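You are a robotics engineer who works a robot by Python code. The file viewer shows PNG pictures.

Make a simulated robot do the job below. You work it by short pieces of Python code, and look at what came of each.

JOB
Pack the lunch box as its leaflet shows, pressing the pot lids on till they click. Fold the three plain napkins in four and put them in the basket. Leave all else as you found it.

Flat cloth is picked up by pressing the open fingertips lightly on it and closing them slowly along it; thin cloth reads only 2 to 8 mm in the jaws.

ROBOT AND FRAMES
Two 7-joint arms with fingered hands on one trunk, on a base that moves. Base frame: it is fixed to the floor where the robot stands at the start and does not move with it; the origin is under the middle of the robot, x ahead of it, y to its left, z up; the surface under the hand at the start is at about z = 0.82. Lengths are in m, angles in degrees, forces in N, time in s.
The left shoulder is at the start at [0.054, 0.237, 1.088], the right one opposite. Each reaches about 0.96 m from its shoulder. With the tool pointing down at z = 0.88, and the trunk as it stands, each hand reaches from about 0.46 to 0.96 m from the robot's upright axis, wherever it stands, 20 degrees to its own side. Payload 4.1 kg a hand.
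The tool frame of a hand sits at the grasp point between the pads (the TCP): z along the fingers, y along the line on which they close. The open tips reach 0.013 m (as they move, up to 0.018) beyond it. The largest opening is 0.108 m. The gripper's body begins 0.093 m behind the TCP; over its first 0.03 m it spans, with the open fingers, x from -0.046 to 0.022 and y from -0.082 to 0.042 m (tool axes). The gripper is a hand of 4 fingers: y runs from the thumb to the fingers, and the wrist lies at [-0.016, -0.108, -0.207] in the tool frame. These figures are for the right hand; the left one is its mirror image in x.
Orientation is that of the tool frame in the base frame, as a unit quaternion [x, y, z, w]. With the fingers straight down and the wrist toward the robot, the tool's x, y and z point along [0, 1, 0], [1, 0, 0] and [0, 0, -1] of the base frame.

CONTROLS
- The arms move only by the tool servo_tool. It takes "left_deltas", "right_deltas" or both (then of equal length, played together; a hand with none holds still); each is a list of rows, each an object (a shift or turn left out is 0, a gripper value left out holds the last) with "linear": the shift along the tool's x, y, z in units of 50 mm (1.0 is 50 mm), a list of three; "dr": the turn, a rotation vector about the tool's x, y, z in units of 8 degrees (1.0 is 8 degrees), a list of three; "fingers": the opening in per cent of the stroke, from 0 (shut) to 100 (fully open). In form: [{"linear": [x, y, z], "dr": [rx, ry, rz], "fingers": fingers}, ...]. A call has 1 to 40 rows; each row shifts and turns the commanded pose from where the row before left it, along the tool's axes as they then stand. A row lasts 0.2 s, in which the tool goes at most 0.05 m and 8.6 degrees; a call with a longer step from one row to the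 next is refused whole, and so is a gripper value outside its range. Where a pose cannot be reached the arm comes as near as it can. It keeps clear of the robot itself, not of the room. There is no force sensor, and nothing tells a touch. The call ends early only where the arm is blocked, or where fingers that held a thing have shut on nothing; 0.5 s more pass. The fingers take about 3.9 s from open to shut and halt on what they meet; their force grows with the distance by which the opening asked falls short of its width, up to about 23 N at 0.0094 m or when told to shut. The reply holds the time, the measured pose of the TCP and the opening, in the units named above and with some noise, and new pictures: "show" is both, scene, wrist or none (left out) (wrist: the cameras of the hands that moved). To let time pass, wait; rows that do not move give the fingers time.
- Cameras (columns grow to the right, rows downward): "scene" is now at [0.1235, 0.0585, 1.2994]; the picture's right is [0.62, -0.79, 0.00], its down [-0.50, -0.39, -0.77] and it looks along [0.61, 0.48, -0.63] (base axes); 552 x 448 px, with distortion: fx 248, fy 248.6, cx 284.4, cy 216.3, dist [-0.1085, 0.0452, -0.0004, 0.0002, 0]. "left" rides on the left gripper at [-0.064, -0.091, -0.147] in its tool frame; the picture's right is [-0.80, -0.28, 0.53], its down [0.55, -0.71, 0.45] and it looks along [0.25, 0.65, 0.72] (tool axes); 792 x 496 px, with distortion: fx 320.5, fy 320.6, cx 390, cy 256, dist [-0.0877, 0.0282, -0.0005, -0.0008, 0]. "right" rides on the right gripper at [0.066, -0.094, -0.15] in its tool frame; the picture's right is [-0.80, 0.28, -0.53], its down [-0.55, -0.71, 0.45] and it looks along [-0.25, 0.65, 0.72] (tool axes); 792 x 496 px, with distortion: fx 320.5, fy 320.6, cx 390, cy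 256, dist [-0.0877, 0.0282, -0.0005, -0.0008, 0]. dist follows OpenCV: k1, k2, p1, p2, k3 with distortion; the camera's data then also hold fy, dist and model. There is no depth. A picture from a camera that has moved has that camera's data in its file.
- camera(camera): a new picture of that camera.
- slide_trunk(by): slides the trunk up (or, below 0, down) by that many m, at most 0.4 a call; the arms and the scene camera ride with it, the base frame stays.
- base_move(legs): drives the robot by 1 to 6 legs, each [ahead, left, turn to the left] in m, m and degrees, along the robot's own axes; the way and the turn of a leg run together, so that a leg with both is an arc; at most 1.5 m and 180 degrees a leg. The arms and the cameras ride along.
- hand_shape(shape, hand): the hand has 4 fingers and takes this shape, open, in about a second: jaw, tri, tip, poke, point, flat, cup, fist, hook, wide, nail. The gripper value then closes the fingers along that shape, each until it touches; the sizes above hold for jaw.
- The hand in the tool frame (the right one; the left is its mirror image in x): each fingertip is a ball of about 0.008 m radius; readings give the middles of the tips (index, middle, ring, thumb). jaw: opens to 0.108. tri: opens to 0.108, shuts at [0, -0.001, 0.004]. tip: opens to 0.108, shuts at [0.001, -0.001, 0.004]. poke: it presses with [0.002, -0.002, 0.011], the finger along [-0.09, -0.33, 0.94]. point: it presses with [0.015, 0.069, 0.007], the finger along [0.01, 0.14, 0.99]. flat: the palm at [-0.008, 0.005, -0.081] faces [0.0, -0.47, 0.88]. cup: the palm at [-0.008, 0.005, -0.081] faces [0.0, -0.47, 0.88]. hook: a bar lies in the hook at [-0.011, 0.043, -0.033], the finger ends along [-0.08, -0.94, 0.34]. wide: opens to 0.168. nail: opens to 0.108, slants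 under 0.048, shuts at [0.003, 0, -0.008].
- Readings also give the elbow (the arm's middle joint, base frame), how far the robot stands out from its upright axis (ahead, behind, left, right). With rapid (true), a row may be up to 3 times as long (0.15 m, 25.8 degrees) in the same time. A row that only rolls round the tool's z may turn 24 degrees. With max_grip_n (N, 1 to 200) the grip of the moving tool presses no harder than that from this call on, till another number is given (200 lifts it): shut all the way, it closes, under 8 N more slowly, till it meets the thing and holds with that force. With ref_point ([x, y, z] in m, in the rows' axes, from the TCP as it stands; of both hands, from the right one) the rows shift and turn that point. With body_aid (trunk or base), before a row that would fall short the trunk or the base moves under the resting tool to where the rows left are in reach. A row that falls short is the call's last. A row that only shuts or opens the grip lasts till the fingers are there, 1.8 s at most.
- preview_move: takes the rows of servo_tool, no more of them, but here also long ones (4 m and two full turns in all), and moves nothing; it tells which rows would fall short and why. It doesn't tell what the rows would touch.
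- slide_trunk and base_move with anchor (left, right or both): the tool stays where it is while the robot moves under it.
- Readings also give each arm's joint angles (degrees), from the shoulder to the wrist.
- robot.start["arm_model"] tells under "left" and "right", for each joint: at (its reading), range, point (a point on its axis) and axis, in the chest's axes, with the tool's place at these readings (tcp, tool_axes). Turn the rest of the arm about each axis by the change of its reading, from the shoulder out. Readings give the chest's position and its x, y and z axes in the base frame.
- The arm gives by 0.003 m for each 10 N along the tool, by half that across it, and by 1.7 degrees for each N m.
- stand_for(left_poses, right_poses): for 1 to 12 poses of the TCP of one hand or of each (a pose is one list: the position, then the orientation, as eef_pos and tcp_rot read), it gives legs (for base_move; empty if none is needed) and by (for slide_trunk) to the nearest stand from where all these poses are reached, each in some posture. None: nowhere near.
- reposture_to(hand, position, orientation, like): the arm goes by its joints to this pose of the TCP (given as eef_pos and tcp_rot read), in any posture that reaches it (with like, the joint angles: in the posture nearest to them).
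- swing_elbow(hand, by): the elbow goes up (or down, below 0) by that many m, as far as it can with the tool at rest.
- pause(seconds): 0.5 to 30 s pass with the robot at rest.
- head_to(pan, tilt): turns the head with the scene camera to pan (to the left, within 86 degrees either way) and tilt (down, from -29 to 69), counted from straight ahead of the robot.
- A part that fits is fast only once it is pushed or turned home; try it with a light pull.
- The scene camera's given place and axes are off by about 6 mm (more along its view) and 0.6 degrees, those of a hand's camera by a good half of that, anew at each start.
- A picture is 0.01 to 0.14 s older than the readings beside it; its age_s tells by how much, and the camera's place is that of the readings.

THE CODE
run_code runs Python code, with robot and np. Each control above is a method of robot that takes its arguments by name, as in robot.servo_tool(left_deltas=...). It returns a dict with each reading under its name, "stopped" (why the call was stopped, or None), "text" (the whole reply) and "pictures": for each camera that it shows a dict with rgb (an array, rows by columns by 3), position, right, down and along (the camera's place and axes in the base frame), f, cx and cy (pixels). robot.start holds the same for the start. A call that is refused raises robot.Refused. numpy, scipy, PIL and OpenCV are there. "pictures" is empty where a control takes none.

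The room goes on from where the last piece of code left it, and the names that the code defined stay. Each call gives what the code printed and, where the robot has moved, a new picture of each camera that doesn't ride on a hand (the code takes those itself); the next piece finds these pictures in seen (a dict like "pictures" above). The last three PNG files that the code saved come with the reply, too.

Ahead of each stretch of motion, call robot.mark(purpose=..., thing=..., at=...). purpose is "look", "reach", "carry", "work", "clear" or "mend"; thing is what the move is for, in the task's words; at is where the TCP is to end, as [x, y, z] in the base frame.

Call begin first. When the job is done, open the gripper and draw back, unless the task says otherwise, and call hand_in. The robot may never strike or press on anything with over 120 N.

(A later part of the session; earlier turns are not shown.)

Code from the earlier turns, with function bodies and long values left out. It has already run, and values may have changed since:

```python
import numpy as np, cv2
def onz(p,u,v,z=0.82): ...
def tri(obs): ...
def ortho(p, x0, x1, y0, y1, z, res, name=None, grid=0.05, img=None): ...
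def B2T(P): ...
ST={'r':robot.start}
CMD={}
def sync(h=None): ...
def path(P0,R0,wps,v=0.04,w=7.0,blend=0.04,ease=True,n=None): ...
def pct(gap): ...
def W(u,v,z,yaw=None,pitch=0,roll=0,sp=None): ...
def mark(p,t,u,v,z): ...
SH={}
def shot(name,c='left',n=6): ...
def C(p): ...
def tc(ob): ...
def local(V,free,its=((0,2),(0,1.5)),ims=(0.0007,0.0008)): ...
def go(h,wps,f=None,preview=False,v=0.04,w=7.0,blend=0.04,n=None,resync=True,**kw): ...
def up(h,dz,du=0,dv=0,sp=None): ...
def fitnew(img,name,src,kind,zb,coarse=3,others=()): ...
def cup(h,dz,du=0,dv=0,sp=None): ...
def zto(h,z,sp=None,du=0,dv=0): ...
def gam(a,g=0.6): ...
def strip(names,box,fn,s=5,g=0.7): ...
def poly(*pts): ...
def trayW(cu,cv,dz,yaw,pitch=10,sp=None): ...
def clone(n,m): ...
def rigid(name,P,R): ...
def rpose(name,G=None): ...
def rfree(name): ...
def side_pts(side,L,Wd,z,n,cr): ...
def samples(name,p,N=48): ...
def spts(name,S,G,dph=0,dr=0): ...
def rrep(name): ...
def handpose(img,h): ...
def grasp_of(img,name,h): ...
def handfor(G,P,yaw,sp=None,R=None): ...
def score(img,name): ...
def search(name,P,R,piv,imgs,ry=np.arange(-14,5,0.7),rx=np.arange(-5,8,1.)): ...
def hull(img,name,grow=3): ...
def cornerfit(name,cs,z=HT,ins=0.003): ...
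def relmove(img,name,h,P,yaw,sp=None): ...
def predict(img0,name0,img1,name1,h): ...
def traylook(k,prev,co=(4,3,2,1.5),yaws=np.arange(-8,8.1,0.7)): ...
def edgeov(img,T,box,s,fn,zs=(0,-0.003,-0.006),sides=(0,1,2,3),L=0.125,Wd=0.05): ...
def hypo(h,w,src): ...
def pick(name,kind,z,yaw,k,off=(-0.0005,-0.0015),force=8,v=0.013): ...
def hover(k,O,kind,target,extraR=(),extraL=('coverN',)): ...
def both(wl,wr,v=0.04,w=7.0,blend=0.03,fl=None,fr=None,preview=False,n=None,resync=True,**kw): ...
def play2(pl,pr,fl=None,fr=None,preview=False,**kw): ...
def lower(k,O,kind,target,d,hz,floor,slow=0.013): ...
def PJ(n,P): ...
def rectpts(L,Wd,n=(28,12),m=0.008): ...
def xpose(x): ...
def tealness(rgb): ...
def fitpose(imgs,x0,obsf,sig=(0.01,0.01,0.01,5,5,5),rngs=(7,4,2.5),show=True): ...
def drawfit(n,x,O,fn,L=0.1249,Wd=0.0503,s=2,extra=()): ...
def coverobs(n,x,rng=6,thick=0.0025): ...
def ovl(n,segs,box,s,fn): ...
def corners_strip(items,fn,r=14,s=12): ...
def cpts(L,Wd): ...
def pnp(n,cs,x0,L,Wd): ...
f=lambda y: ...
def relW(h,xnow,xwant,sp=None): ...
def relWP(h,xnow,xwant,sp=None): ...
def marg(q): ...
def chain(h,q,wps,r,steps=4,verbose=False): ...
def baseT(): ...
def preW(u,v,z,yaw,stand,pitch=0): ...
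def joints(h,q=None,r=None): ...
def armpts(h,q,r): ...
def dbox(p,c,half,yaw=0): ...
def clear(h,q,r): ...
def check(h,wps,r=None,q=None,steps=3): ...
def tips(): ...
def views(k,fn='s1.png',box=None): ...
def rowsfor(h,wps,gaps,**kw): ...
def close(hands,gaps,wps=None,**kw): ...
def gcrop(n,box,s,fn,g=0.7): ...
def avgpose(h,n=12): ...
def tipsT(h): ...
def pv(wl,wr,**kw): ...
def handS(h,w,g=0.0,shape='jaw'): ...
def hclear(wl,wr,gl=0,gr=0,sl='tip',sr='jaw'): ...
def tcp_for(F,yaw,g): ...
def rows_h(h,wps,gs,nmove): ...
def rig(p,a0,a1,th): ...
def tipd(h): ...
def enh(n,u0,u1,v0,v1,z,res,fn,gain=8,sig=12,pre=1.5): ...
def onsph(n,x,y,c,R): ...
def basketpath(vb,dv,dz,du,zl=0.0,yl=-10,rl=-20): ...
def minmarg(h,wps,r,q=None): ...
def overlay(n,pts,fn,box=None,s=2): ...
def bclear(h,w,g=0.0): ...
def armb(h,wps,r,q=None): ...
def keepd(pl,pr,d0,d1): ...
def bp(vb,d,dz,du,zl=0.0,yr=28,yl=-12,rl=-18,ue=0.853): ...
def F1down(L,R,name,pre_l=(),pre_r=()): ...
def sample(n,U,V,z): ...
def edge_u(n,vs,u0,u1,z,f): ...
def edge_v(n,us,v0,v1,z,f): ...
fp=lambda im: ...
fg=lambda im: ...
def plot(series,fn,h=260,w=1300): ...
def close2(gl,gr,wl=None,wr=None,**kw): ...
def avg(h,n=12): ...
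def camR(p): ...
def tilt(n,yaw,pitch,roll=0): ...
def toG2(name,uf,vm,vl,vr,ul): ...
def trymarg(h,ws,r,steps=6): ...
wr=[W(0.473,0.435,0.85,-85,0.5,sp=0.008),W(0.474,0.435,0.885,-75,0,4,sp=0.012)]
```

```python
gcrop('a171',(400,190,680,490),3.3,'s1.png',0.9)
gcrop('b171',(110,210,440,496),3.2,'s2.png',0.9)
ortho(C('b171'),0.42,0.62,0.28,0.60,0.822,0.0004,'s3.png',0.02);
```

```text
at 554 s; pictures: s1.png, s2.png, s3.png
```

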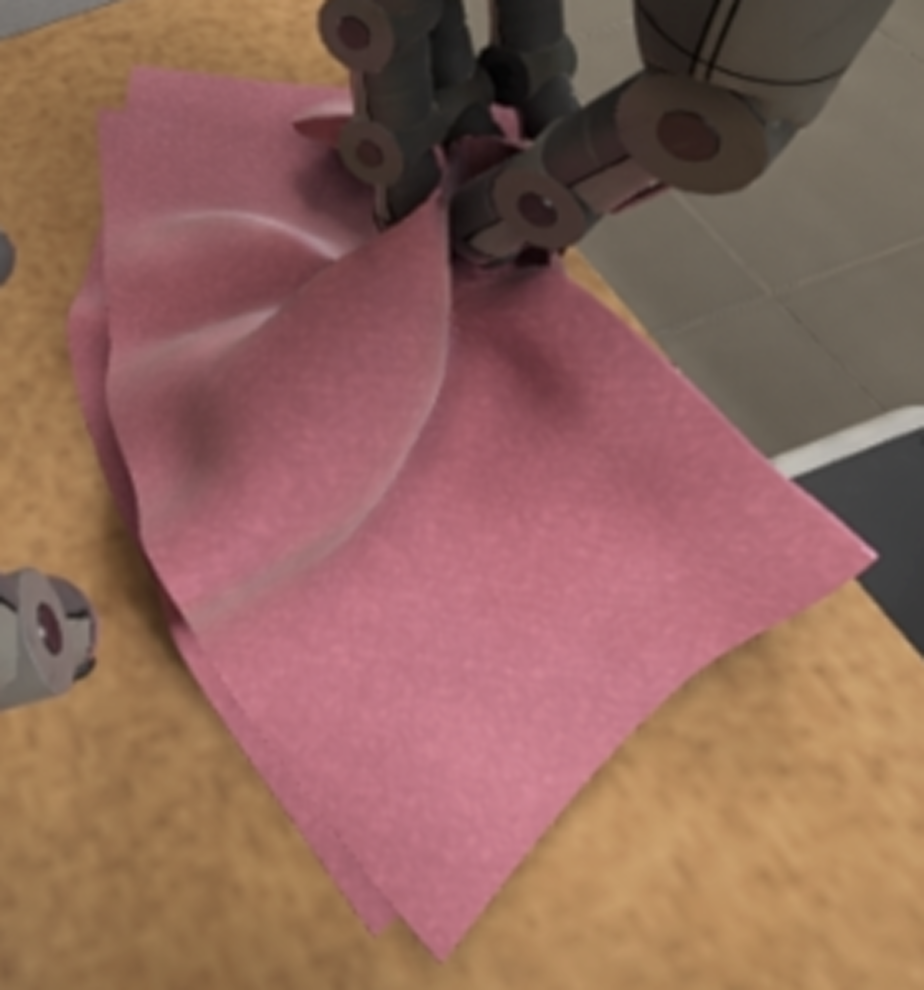

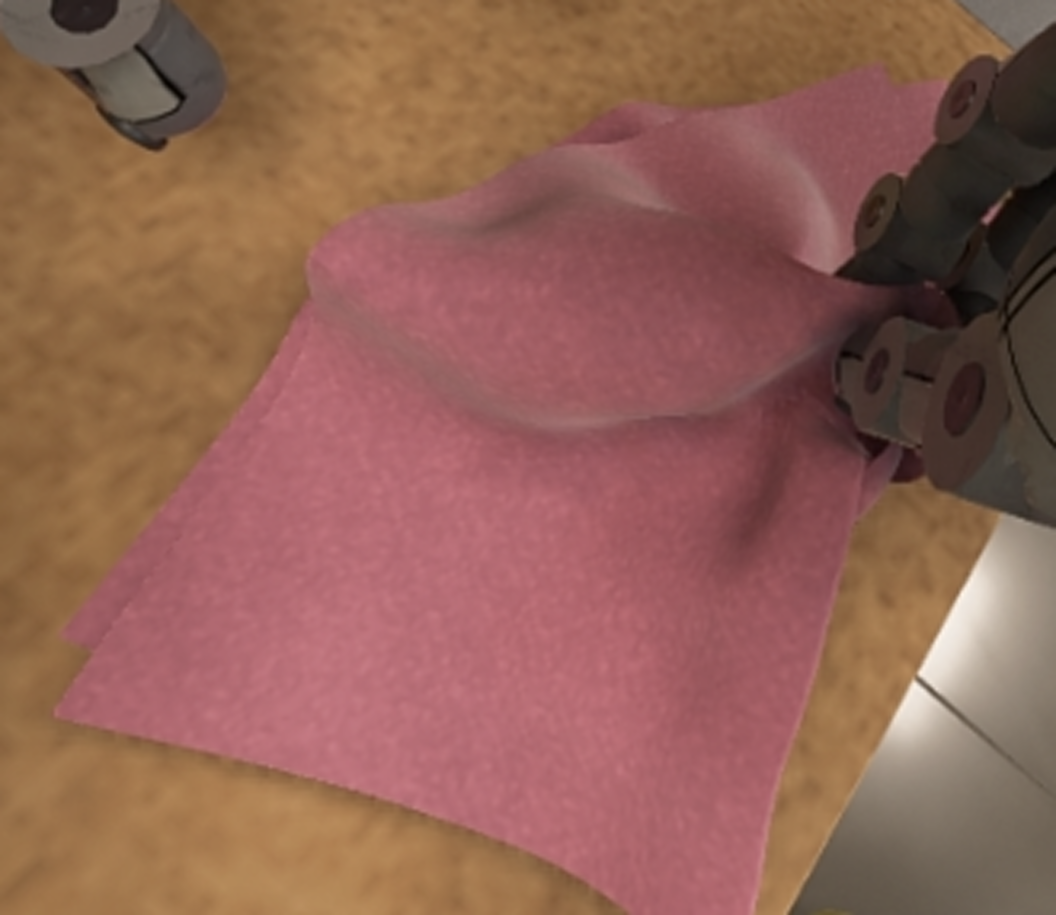

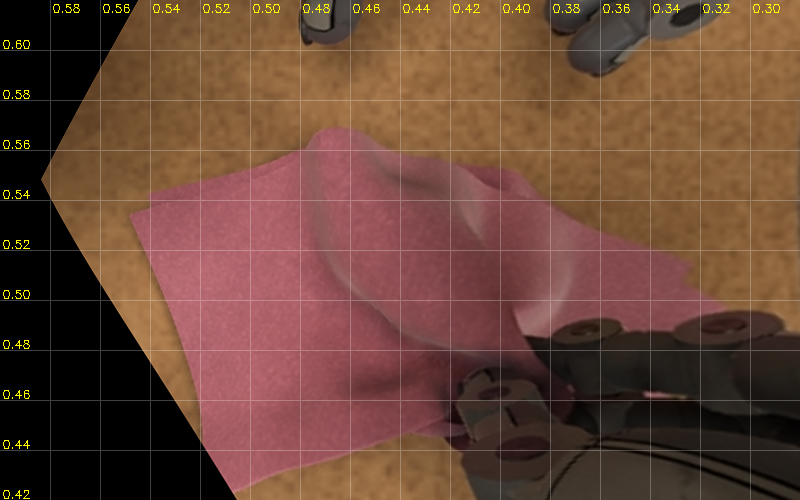

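```python
def poly(pts,o,s,n=12):
    P=np.array(pts,float)/s+np.array(o); out=[]
    for a,b in zip(P[:-1],P[1:]): out+= [a+(b-a)*t for t in np.linspace(0,1,n,endpoint=False)]
    return np.array(out+[P[-1]])
ha=[(443,960),(380,885),(300,775),(200,635),(170,590),(145,550),(135,505),(122,460),(108,400),(112,350),(108,300),(104,235),(102,170),(100,110)]
hb=[(55,715),(140,585),(230,440),(290,345),(312,298),(306,265),(325,232),(370,208),(450,197),(500,172),(555,148),(620,140),(670,122),(720,108),(770,100),(825,80),(880,65)]
A=poly(ha,(400,190),3.3,1);B=poly(hb,(110,210),3.2,12)
ca,cb=C('a171'),C('b171')
for p in A:
    res=[]
    for j,q in enumerate(B):
        X,e=tri([(ca,*p),(cb,*q)]); res.append((np.max(np.abs(e)),j,X))
    res=[r_ for r_ in res if 0.81<r_[2][2]<0.88]
    res.sort(key=lambda t:t[0]); print(p.round(),[(round(float(r_[0]),1),r_[1],r_[2].round(3).tolist()) for r_ in res[:2]])
```

```text
[534. 481.] [(0.6, 0, [0.534, 0.548, 0.818]), (0.8, 1, [0.534, 0.547, 0.819])]
[515. 458.] [(0.6, 10, [0.539, 0.533, 0.82]), (0.8, 9, [0.539, 0.534, 0.819])]
[491. 425.] [(0.1, 21, [0.546, 0.512, 0.826]), (1.6, 22, [0.546, 0.511, 0.828])]
[461. 382.] [(0.1, 46, [0.555, 0.484, 0.838]), (0.5, 45, [0.555, 0.484, 0.837])]
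[452. 369.] [(0.1, 70, [0.559, 0.478, 0.852]), (0.3, 71, [0.559, 0.478, 0.852])]
[444. 357.] [(0.2, 83, [0.56, 0.468, 0.847]), (0.4, 84, [0.56, 0.467, 0.847])]
[441. 343.] [(0.0, 93, [0.557, 0.454, 0.839]), (0.7, 92, [0.557, 0.455, 0.84])]
[437. 329.] [(0.0, 104, [0.555, 0.441, 0.834]), (0.6, 103, [0.555, 0.442, 0.834])]
[433. 311.] [(0.3, 118, [0.552, 0.425, 0.831]), (0.3, 119, [0.552, 0.424, 0.831])]
[434. 296.] [(0.1, 130, [0.545, 0.41, 0.829]), (0.5, 131, [0.545, 0.409, 0.827])]
[433. 281.] [(0.0, 143, [0.54, 0.394, 0.827]), (0.5, 144, [0.54, 0.393, 0.826])]
[432. 261.] [(0.1, 161, [0.532, 0.37, 0.822]), (0.4, 162, [0.532, 0.369, 0.82])]
[431. 242.] [(0.3, 178, [0.523, 0.344, 0.819]), (0.4, 177, [0.524, 0.346, 0.819])]
[430. 223.] [(0.0, 192, [0.514, 0.319, 0.817]), (0.6, 191, [0.515, 0.321, 0.818])]
at 554 s; pictures: none, as the robot has not moved
```

```python
wr=[W(0.474,0.436,0.91,-90,0,10),W(0.478,0.436,0.945,-92,0,15)]
check('right',wr)
print([hclear(CMD['left'],w,0.06,0,'jaw','jaw') for w in wr])
mark('work','pink napkin',0.478,0.436,0.945)
go('right',wr,v=0.015)
print(tipd('right'))
views(172,'s1.png')
gcrop('s172',(280,150,430,290),6,'s2.png')
```

```text
right [0.474 0.436 0.91 ] marg 16 err 0.0 elbow [0.38 0.25 1.26] {}
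right [0.478 0.436 0.945] marg 14 err 0.0 elbow [0.36 0.25 1.28] {}
[(0.036, 0, 0), (0.058, 0, 0)]
right t 555.7 T [0.4771 0.4358 0.9458] err mm [-0.9 -0.2  0.8] rot err [ 0.4 -0.3  0.4] gap 0.0027 q [112.7, 48.5, -101.9, 110.7, -88.2, 100.7, -5.8] elbow [0.36 0.25 1.28] stopped None
(array([[0.4867, 0.4266, 0.9442],
       [0.4687, 0.4287, 0.9406],
       [0.4509, 0.4333, 0.9391],
       [0.4791, 0.4385, 0.9459]]), array([0.0142, 0.0152]))
at 557 s; pictures: scene, s1.png, s2.png
```

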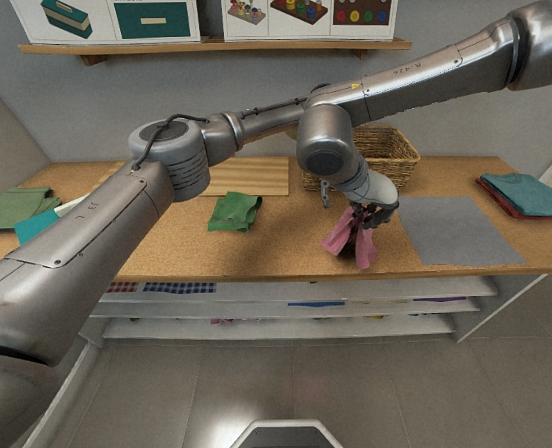

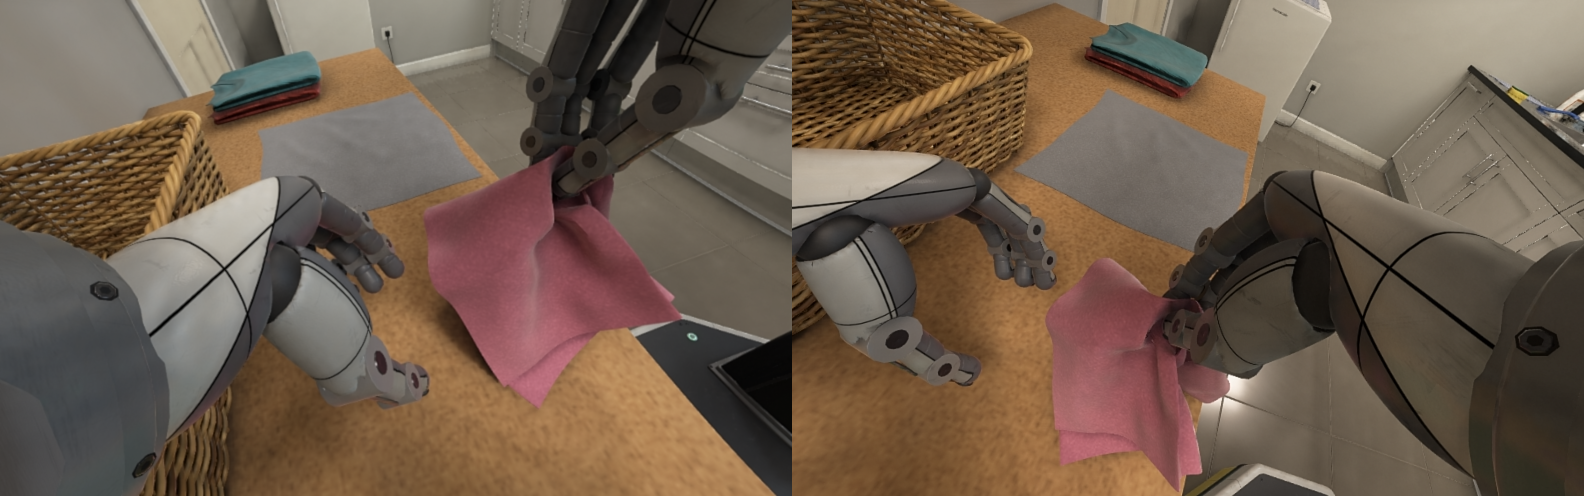

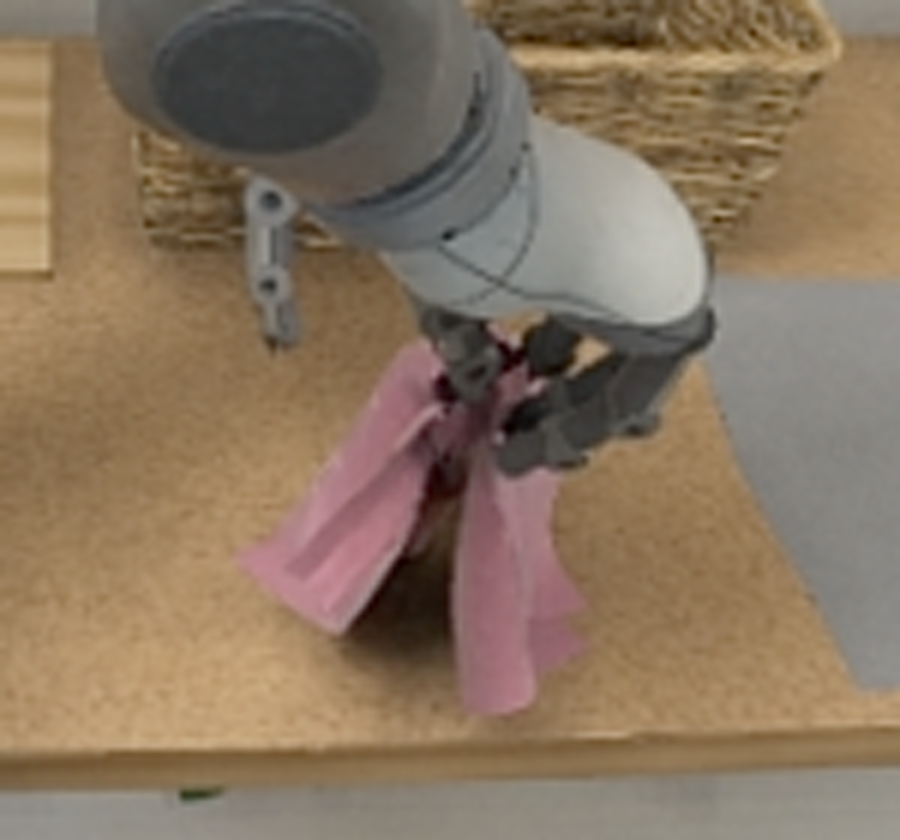

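```python
gcrop('a172',(400,130,700,420),3.3,'s1.png',0.8)
gcrop('b172',(230,230,460,496),3.6,'s2.png',0.8)
```

```text
at 557 s; pictures: s1.png, s2.png
```

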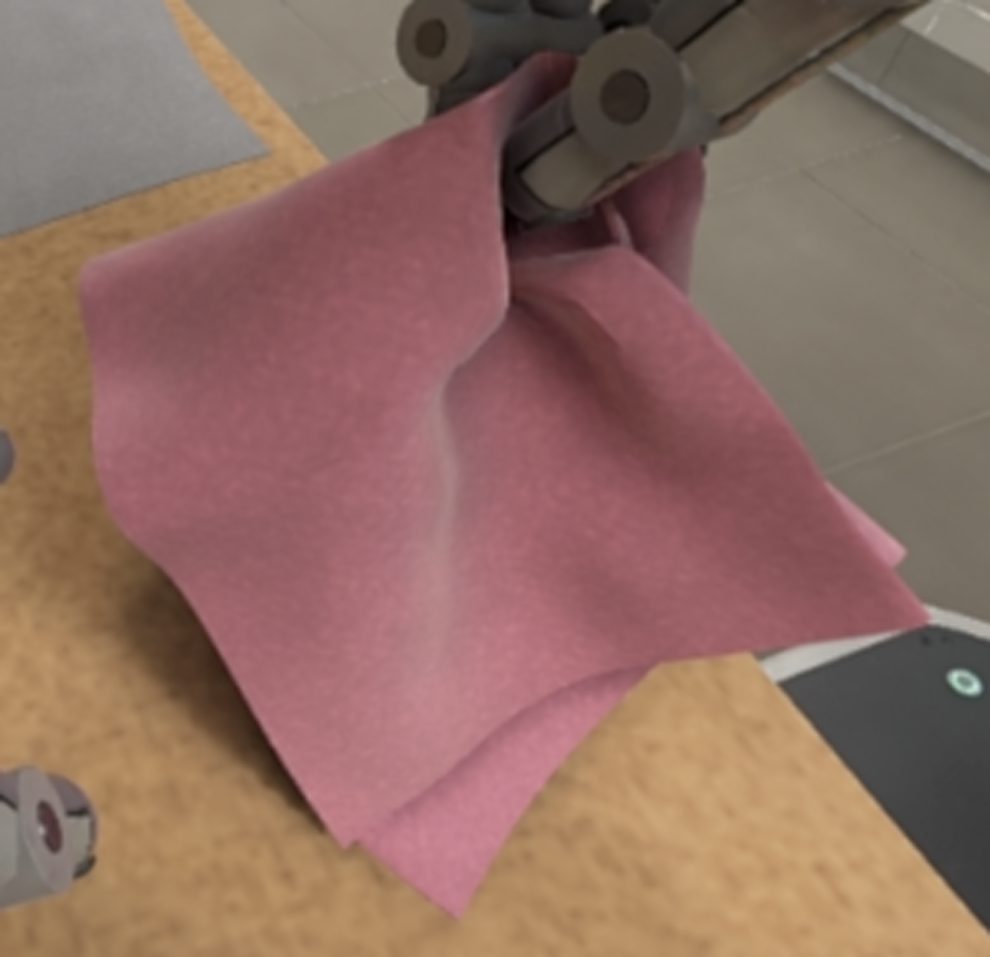

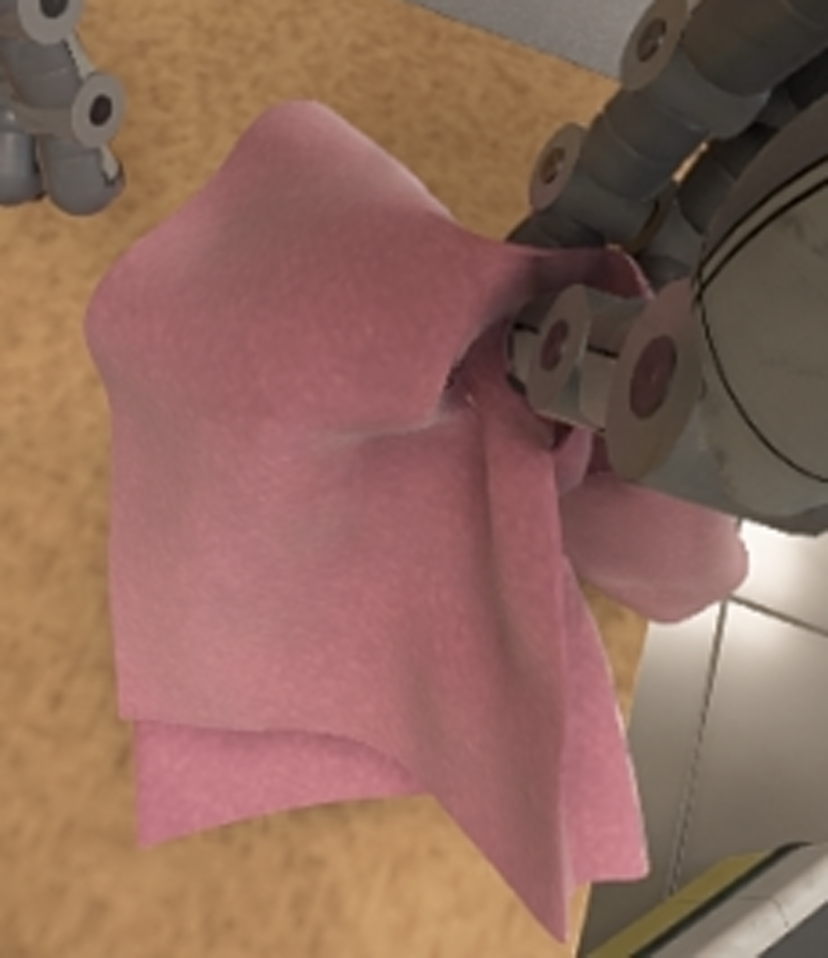

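```python
def hem3(na,ha,oa,sa,nb,hb,ob,sb,zr=(0.81,0.98)):
    A=poly(ha,oa,sa,1);B=poly(hb,ob,sb,12); ca,cb=C(na),C(nb); out=[]
    for p in A:
        res=[]
        for j,q in enumerate(B):
            X,e=tri([(ca,*p),(cb,*q)]); res.append((np.max(np.abs(e)),j,X))
        res=[r_ for r_ in res if zr[0]<r_[2][2]<zr[1]]
        res.sort(key=lambda t:t[0]); out.append(res[0][2]); print(p.round(),[(round(float(r_[0]),1),r_[1],r_[2].round(3).tolist()) for r_ in res[:2]])
    out=np.array(out); print('arc',np.r_[0,np.cumsum(np.linalg.norm(np.diff(out,axis=0),axis=1))].round(3)); return out
ha=[(345,848),(270,735),(215,640),(165,570),(125,533),(100,480),(92,400),(85,330),(80,280),(95,258)]
hb=[(120,717),(110,570),(113,420),(95,360),(85,315),(100,275),(130,245),(200,195),(240,140),(280,103),(315,100)]
H=hem3('a172',ha,(400,130),3.3,'b172',hb,(230,230),3.6)
f=lambda a,b: tc([('a172',400+a[0]/3.3,130+a[1]/3.3),('b172',230+b[0]/3.6,230+b[1]/3.6)])
f((457,917),(140,847)); f((932,622),(565,940)); f((905,552),(648,875));
```

```text
[505. 387.] [(0.8, 0, [0.524, 0.492, 0.819]), (0.9, 1, [0.525, 0.492, 0.82])]
[482. 353.] [(0.8, 12, [0.536, 0.473, 0.848]), (0.9, 11, [0.535, 0.474, 0.846])]
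[465. 324.] [(0.2, 20, [0.542, 0.459, 0.866]), (1.5, 21, [0.543, 0.458, 0.867])]
[450. 303.] [(0.1, 31, [0.549, 0.45, 0.882]), (0.6, 32, [0.549, 0.45, 0.882])]
[438. 292.] [(0.1, 44, [0.555, 0.444, 0.889]), (0.4, 43, [0.554, 0.444, 0.889])]
[430. 275.] [(0.1, 60, [0.556, 0.436, 0.897]), (0.3, 59, [0.556, 0.437, 0.897])]
[428. 251.] [(0.2, 81, [0.55, 0.416, 0.894]), (0.3, 80, [0.55, 0.417, 0.896])]
[426. 230.] [(0.3, 93, [0.546, 0.403, 0.9]), (0.3, 94, [0.546, 0.402, 0.899])]
[424. 215.] [(0.1, 106, [0.543, 0.39, 0.901]), (0.3, 107, [0.543, 0.389, 0.9])]
[429. 208.] [(0.0, 108, [0.541, 0.394, 0.91]), (0.0, 109, [0.54, 0.393, 0.909])]
arc [0.    0.037 0.061 0.08  0.091 0.102 0.124 0.138 0.151 0.161]
[0.5095 0.5125 0.8178] [array([0.9, 1.1]), array([ 0.2, -1.3])]
[0.4398 0.5088 0.8892] [array([0.5, 0.4]), array([ 0. , -0.5])]
[0.4255 0.4948 0.8811] [array([0.7, 0.5]), array([ 0. , -0.7])]
at 557 s; pictures: none, as the robot has not moved
```

```python
ims=[]
for i in range(6):
    shot('sx','scene'); ims.append(SH['sx']['rgb'].astype(float))
SH['sx']['rgb']=np.mean(ims,0).astype(np.uint8)
gcrop('sx',(315,195,395,275),11,'s1.png',0.5)
c=C('sx'); print(B2T(c['position']) if False else c['position'])
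for p in [(377.5,251.3),(377.5,258),(350,241),(353,232),(362,268)]:
    print(p,[onz(c,*p,z).round(3).tolist() for z in (0.82,0.85,0.88)])
```

```text
[0.09092439 0.60297535 1.29121243]
(377.5, 251.3) [[0.473, 0.37, 0.82], [0.449, 0.385, 0.85], [0.425, 0.4, 0.88]]
(377.5, 258) [[0.453, 0.376, 0.82], [0.43, 0.39, 0.85], [0.407, 0.405, 0.88]]
(350, 241) [[0.509, 0.432, 0.82], [0.483, 0.443, 0.85], [0.456, 0.454, 0.88]]
(353, 232) [[0.541, 0.417, 0.82], [0.512, 0.429, 0.85], [0.483, 0.441, 0.88]]
(362, 268) [[0.425, 0.421, 0.82], [0.404, 0.432, 0.85], [0.383, 0.444, 0.88]]
at 557 s; pictures: s1.png
```

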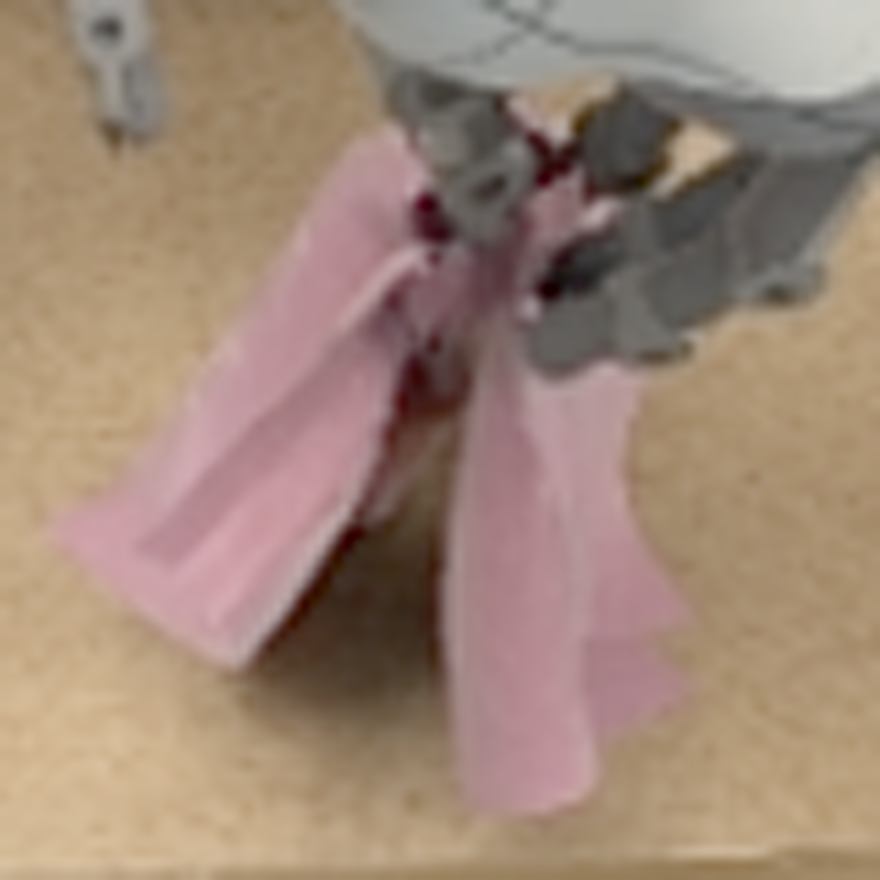

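```python
wr=[W(0.485,0.436,1.01,-80,0,12),W(0.53,0.45,1.09,-35,0,6),W(0.57,0.46,1.12,5,0,0)]
wl=[W(0.585,0.53,0.905,-90,10,-20),W(0.58,0.62,0.95,-86,40,-8),W(0.57,0.66,1.0,-82,65,0)]
check('right',wr);check('left',wl)
print(armb('left',wl,ST['r']),armb('right',wr,ST['r']))
sync(); n=22
pr=path(*CMD['right'],wr,n=n); pl=path(*CMD['left'],wl,n=n)
hc=[hclear(a,b,0.08,0.0,'jaw','jaw')[0] for a,b in zip(pl,pr)];bc=[bclear('left',a,0.08)[0] for a in pl];print(min(hc),min(bc))
print([round(float(min(p[2]-r_ for p,r_ in zip(*handS('left',a,0.08)))),3) for a in pl])
play2(pl,pr,pct(0.08),None,preview=True);
```

```text
right [0.485 0.436 1.01 ] marg 13 err 0.0 elbow [0.33 0.23 1.31] {}
right [0.53 0.45 1.09] marg 27 err 0.0 elbow [0.29 0.18 1.33] {}
right [0.57 0.46 1.12] marg 42 err 0.0 elbow [0.29 0.15 1.3 ] {}
left [0.585 0.53  0.905] marg 29 err 0.0 elbow [0.42 0.91 1.12] {}
left [0.58 0.62 0.95] marg 20 err 0.0 elbow [0.35 1.07 1.06] {}
left [0.57 0.66 1.  ] marg 9 err 0.0 elbow [0.29 1.1  0.95] {'box': np.float64(0.053)}
[(29, 0.093, 0.136), (21, 0.228, 0.214), (11, 0.286, 0.269)] [(13, 0.314, 0.293), (27, 0.353, 0.313), (42, 0.352, 0.276)]
0.069 0.031
[0.865, 0.872, 0.879, 0.882, 0.884, 0.886, 0.889, 0.892, 0.894, 0.897, 0.899, 0.901, 0.904, 0.907, 0.911, 0.916, 0.921, 0.926, 0.931, 0.936, 0.939, 0.935]
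['every row is in reach', 'left fingertips at the last pose, as now bent (base frame): [[0.453, 0.722, 1.032], [0.471, 0.729, 1.031], [0.486, 0.737, 1.034], [0.455, 0.758, 0.963]]']
at 557 s; pictures: scene
```

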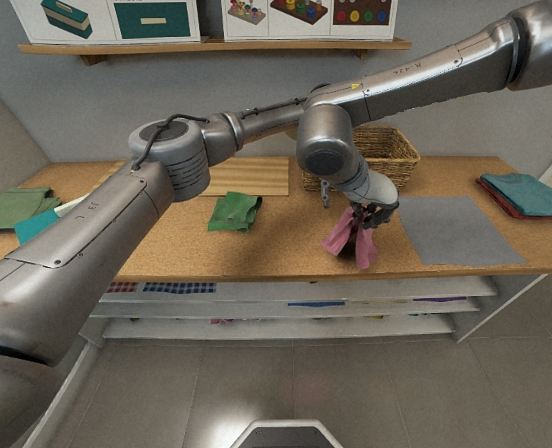

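```python
wr=[W(0.485,0.436,1.01,-80,0,12),W(0.53,0.44,1.10,-35,0,6),W(0.57,0.45,1.16,5,0,0)]
wl=[W(0.585,0.53,0.91,-90,10,-20),W(0.58,0.61,0.98,-86,36,-8),W(0.57,0.635,1.05,-82,60,0)]
q=check('left',wl);print(q.round())
sync(); n=22
pr=path(*CMD['right'],wr,n=n); pl=path(*CMD['left'],wl,n=n)
hc=[hclear(a,b,0.08,0.0,'jaw','jaw')[0] for a,b in zip(pl,pr)];bc=[bclear('left',a,0.08)[0] for a in pl];print(min(hc),min(bc));assert min(hc)>0.02
mark('work','pink napkin',0.57,0.45,1.16)
play2(pl,pr,pct(0.08),None)
print(tipd('right'))
views(173,'s1.png')
```

```text
left [0.585 0.53  0.91 ] marg 27 err 0.0 elbow [0.42 0.91 1.13] {}
left [0.58 0.61 0.98] marg 21 err 0.0 elbow [0.36 1.06 1.1 ] {}
left [0.57  0.635 1.05 ] marg 11 err 0.0 elbow [0.31 1.1  1.02] {}
[ 56.  57. -38. 105. 153. -30. -65.]
0.068 0.031
left t 562.2 T [0.5692 0.6359 1.05  ] err mm [-0.8  0.9  0. ] rot err [ 0.   0.1 -0.1] gap 0.0828 q [51.7, 53.1, -31.2, 107.8, 139.7, -32.0, -54.0] elbow [0.31 1.1  0.98] stopped None
right t 562.2 T [0.5701 0.4504 1.1595] err mm [ 0.1  0.4 -0.5] rot err [-0.   0.2 -0.2] gap 0.0021 q [117.3, 67.2, -85.0, 91.9, -84.8, 75.4, -133.5] elbow [0.28 0.15 1.31] stopped None
(array([[0.5794, 0.4606, 1.1548],
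       [0.5782, 0.4417, 1.1567],
       [0.5756, 0.4238, 1.16  ],
       [0.5683, 0.4524, 1.1594]]), array([0.0145, 0.0148]))
at 562 s; pictures: scene, s1.png
```

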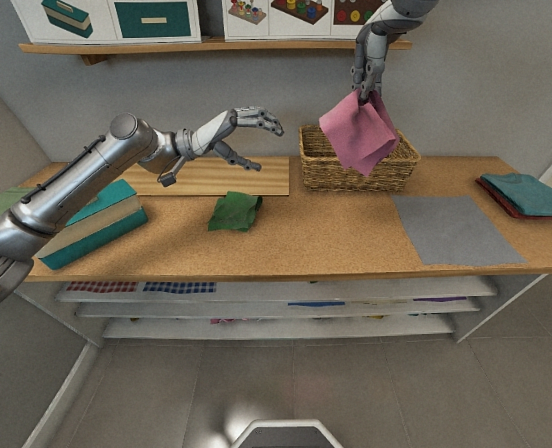

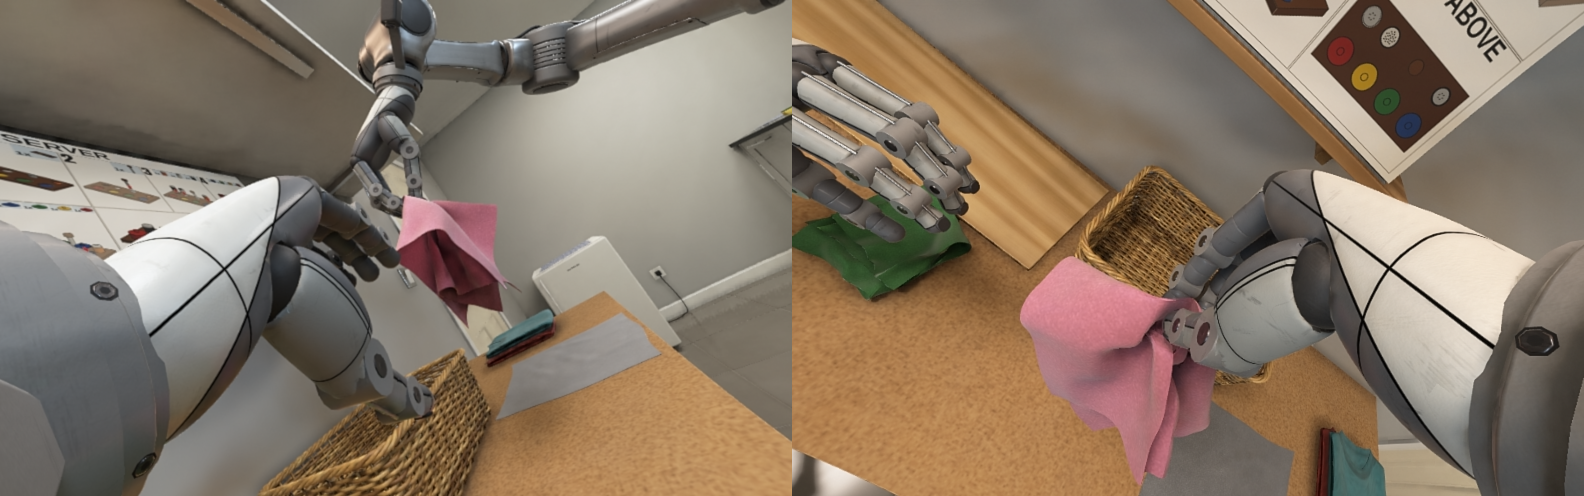

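```python
def avg(n,cam,k=5):
    ims=[]
    for i in range(k):
        shot(n,cam); ims.append(SH[n]['rgb'].astype(float))
    SH[n]['rgb']=np.mean(ims,0).astype(np.uint8)
avg('a173','left');avg('s173','scene')
gcrop('a173',(370,170,530,340),6,'s1.png',0.6)
gcrop('s173',(305,70,415,190),8,'s2.png',0.8)
```

```text
at 562 s; pictures: s1.png, s2.png
```

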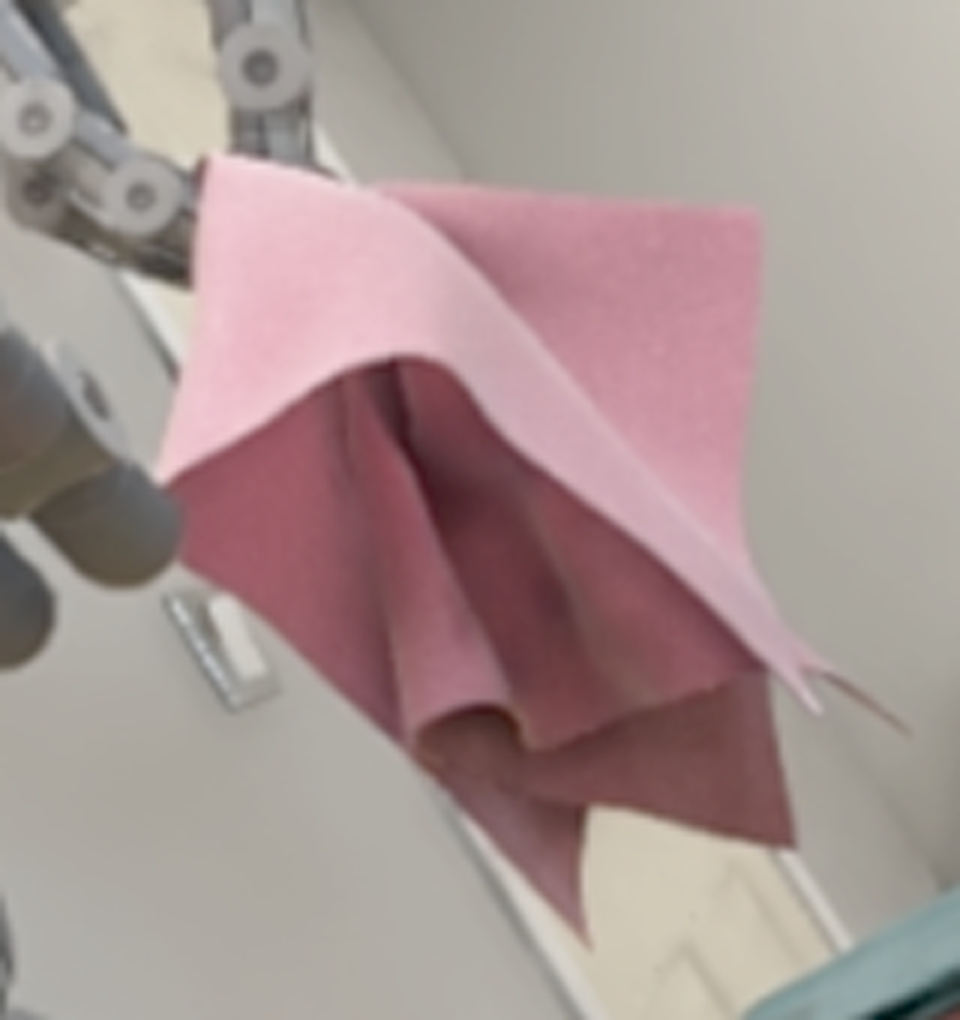

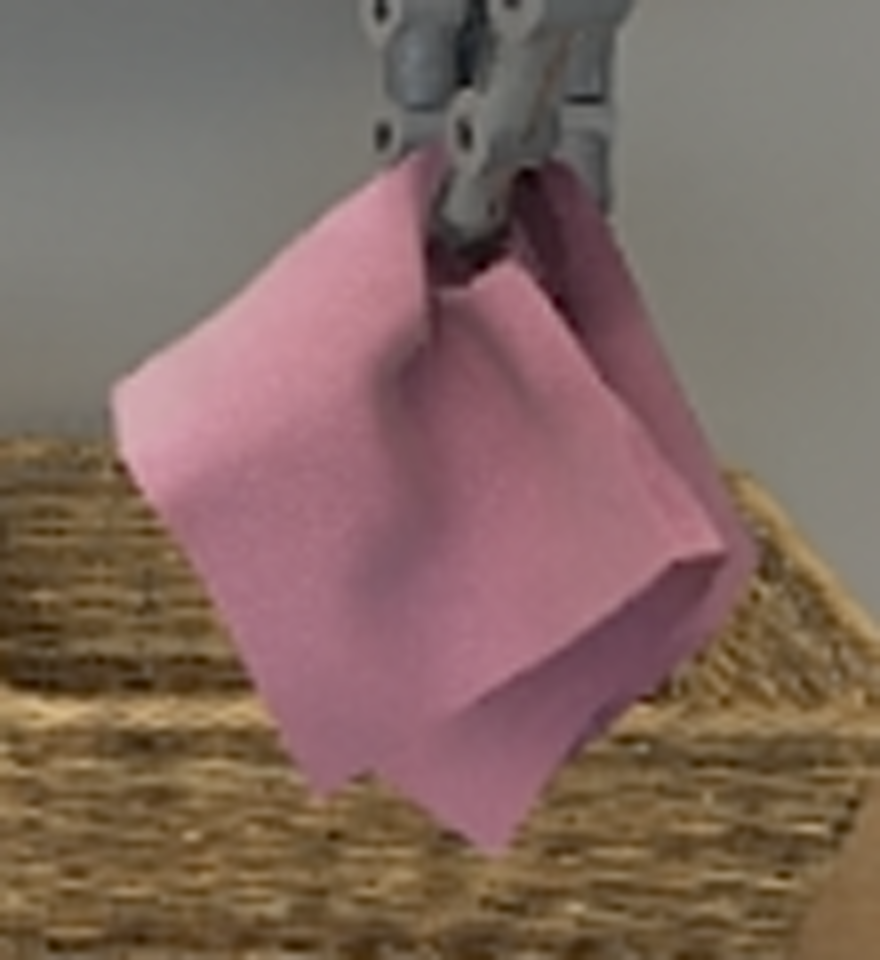

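```python
wr=[W(0.57,0.46,1.16,5,0,-25),W(0.57,0.47,1.16,5,0,-50)]
q=check('right',wr);print(q.round())
print([hclear(CMD['left'],w,0.08,0,'jaw','jaw') for w in wr])
mark('work','pink napkin',0.57,0.47,1.16)
go('right',wr,v=0.02,w=6)
print(tipd('right'))
views(174,'s3.png')
avg('a174','left');avg('s174','scene')
gcrop('a174',(350,150,550,350),5,'s1.png',0.6)
gcrop('s174',(295,70,415,195),8,'s2.png',0.8)
```

```text
right [0.57 0.46 1.16] marg 27 err 0.0 elbow [0.3  0.23 1.35] {}
right [0.57 0.47 1.16] marg 17 err 0.0 elbow [0.31 0.31 1.38] {}
[ 131.   43. -100.   89. -103.   98. -141.]
[(0.13, 19, 14), (0.099, 14, 7)]
right t 564.9 T [0.5708 0.4702 1.1603] err mm [0.8 0.2 0.3] rot err [-0.3 -0.1  0.1] gap 0.0 q [130.0, 43.3, -98.6, 89.7, -104.5, 99.2, -140.8] elbow [0.31 0.31 1.37] stopped None
(array([[0.5796, 0.4734, 1.149 ],
       [0.5789, 0.4628, 1.1657],
       [0.5746, 0.4528, 1.1804],
       [0.5691, 0.4714, 1.1586]]), array([0.0144, 0.0148]))
at 568 s; pictures: scene, s3.png, s1.png, s2.png
```

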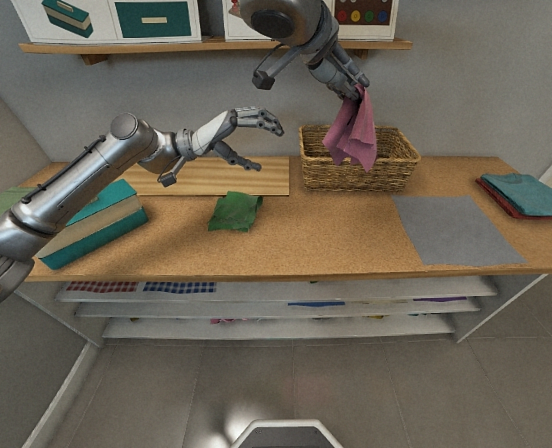

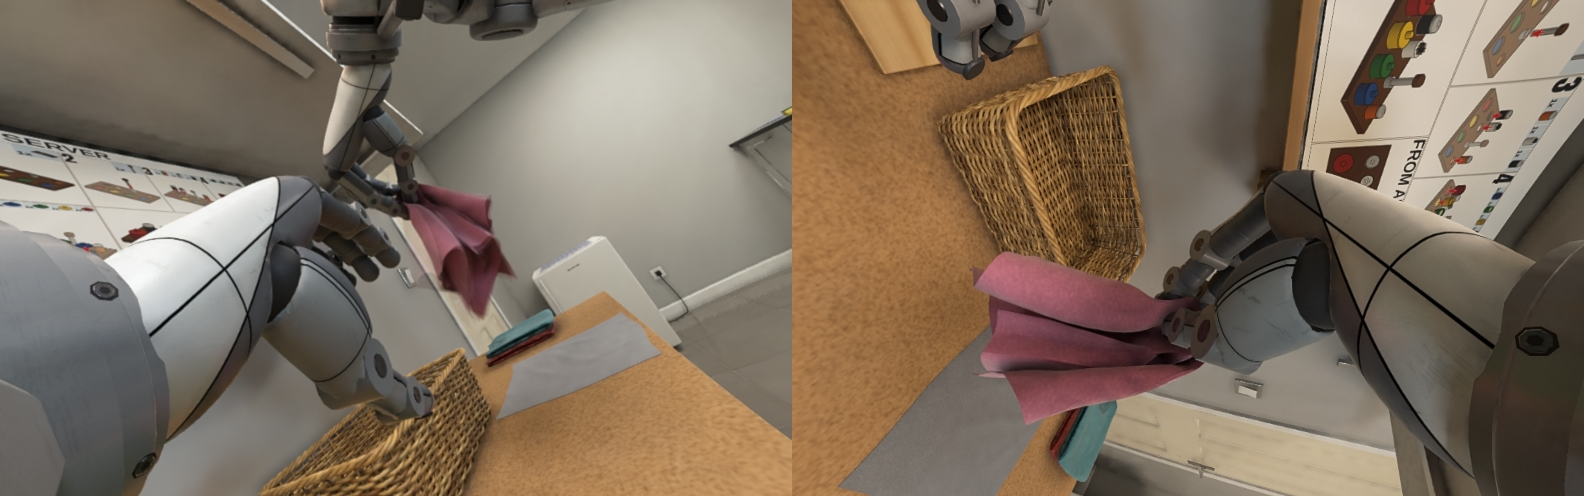

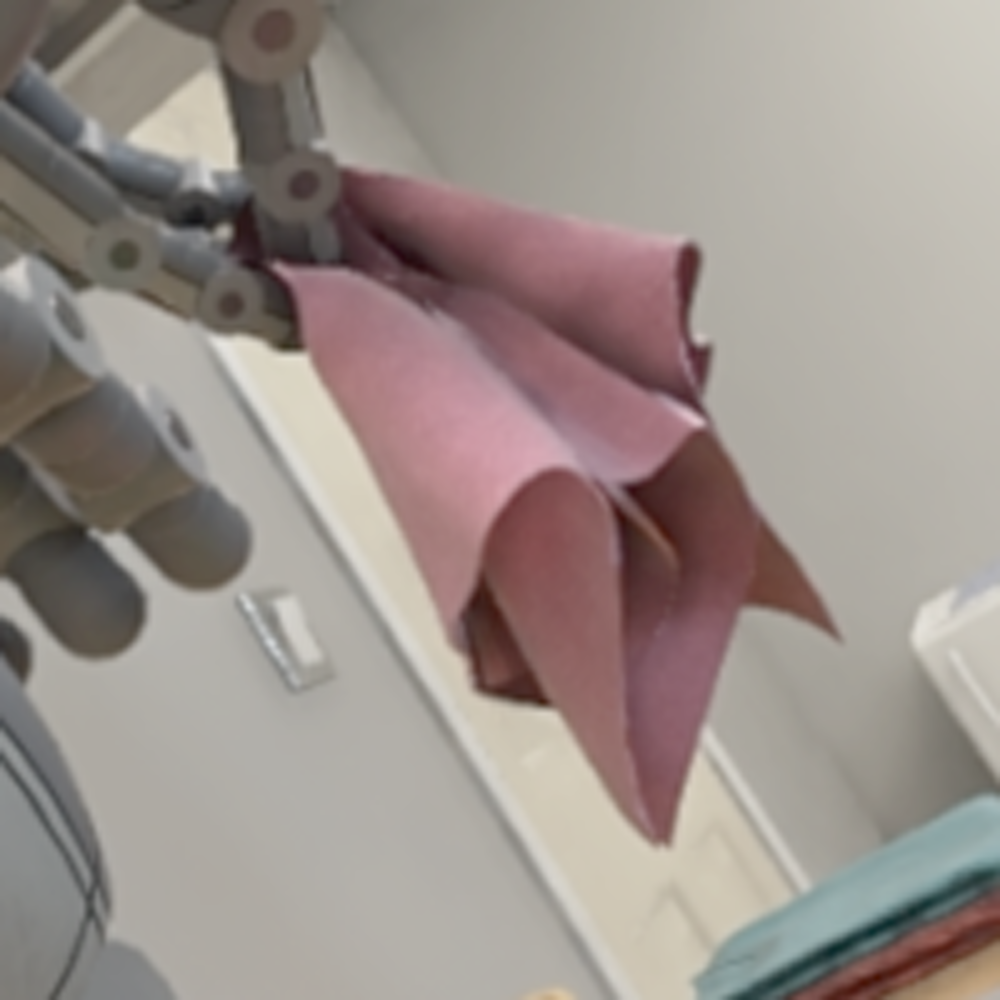

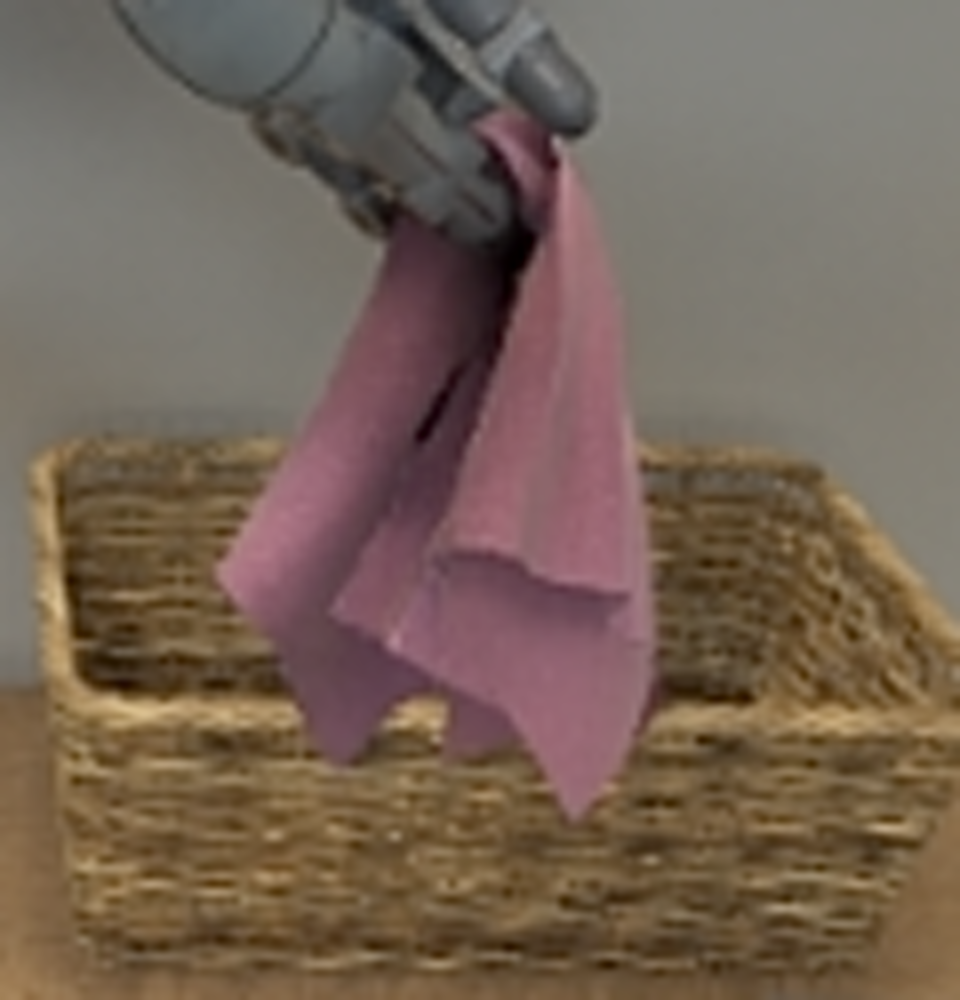

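```python
wr=[W(0.57,0.462,1.16,5,0,-20),W(0.57,0.455,1.16,5,0,12)]
q=check('right',wr);print(q.round())
mark('mend','pink napkin',0.57,0.455,1.16)
go('right',wr,v=0.02,w=7)
print(tipd('right'))
views(175,'s3.png')
avg('a175','left');avg('s175','scene')
gcrop('a175',(350,150,550,350),5,'s1.png',0.6)
gcrop('s175',(295,70,415,195),8,'s2.png',0.8)
```

```text
right [0.57  0.462 1.16 ] marg 29 err 0.0 elbow [0.3  0.22 1.35] {}
right [0.57  0.455 1.16 ] marg 40 err 0.0 elbow [0.27 0.13 1.29] {}
[ 112.   71.  -81.   92.  -80.   68. -132.]
right t 570.9 T [0.5697 0.454  1.1592] err mm [-0.3 -1.  -0.8] rot err [-0.2  0.1 -0.1] gap 0.0 q [111.4, 71.1, -80.4, 92.8, -80.0, 69.1, -132.3] elbow [0.27 0.13 1.29] stopped None
(array([[0.5753, 0.4673, 1.1567],
       [0.5772, 0.4453, 1.1529],
       [0.573 , 0.4284, 1.1538],
       [0.5655, 0.4564, 1.1571]]), array([0.0147, 0.0167]))
at 572 s; pictures: scene, s3.png, s1.png, s2.png
```

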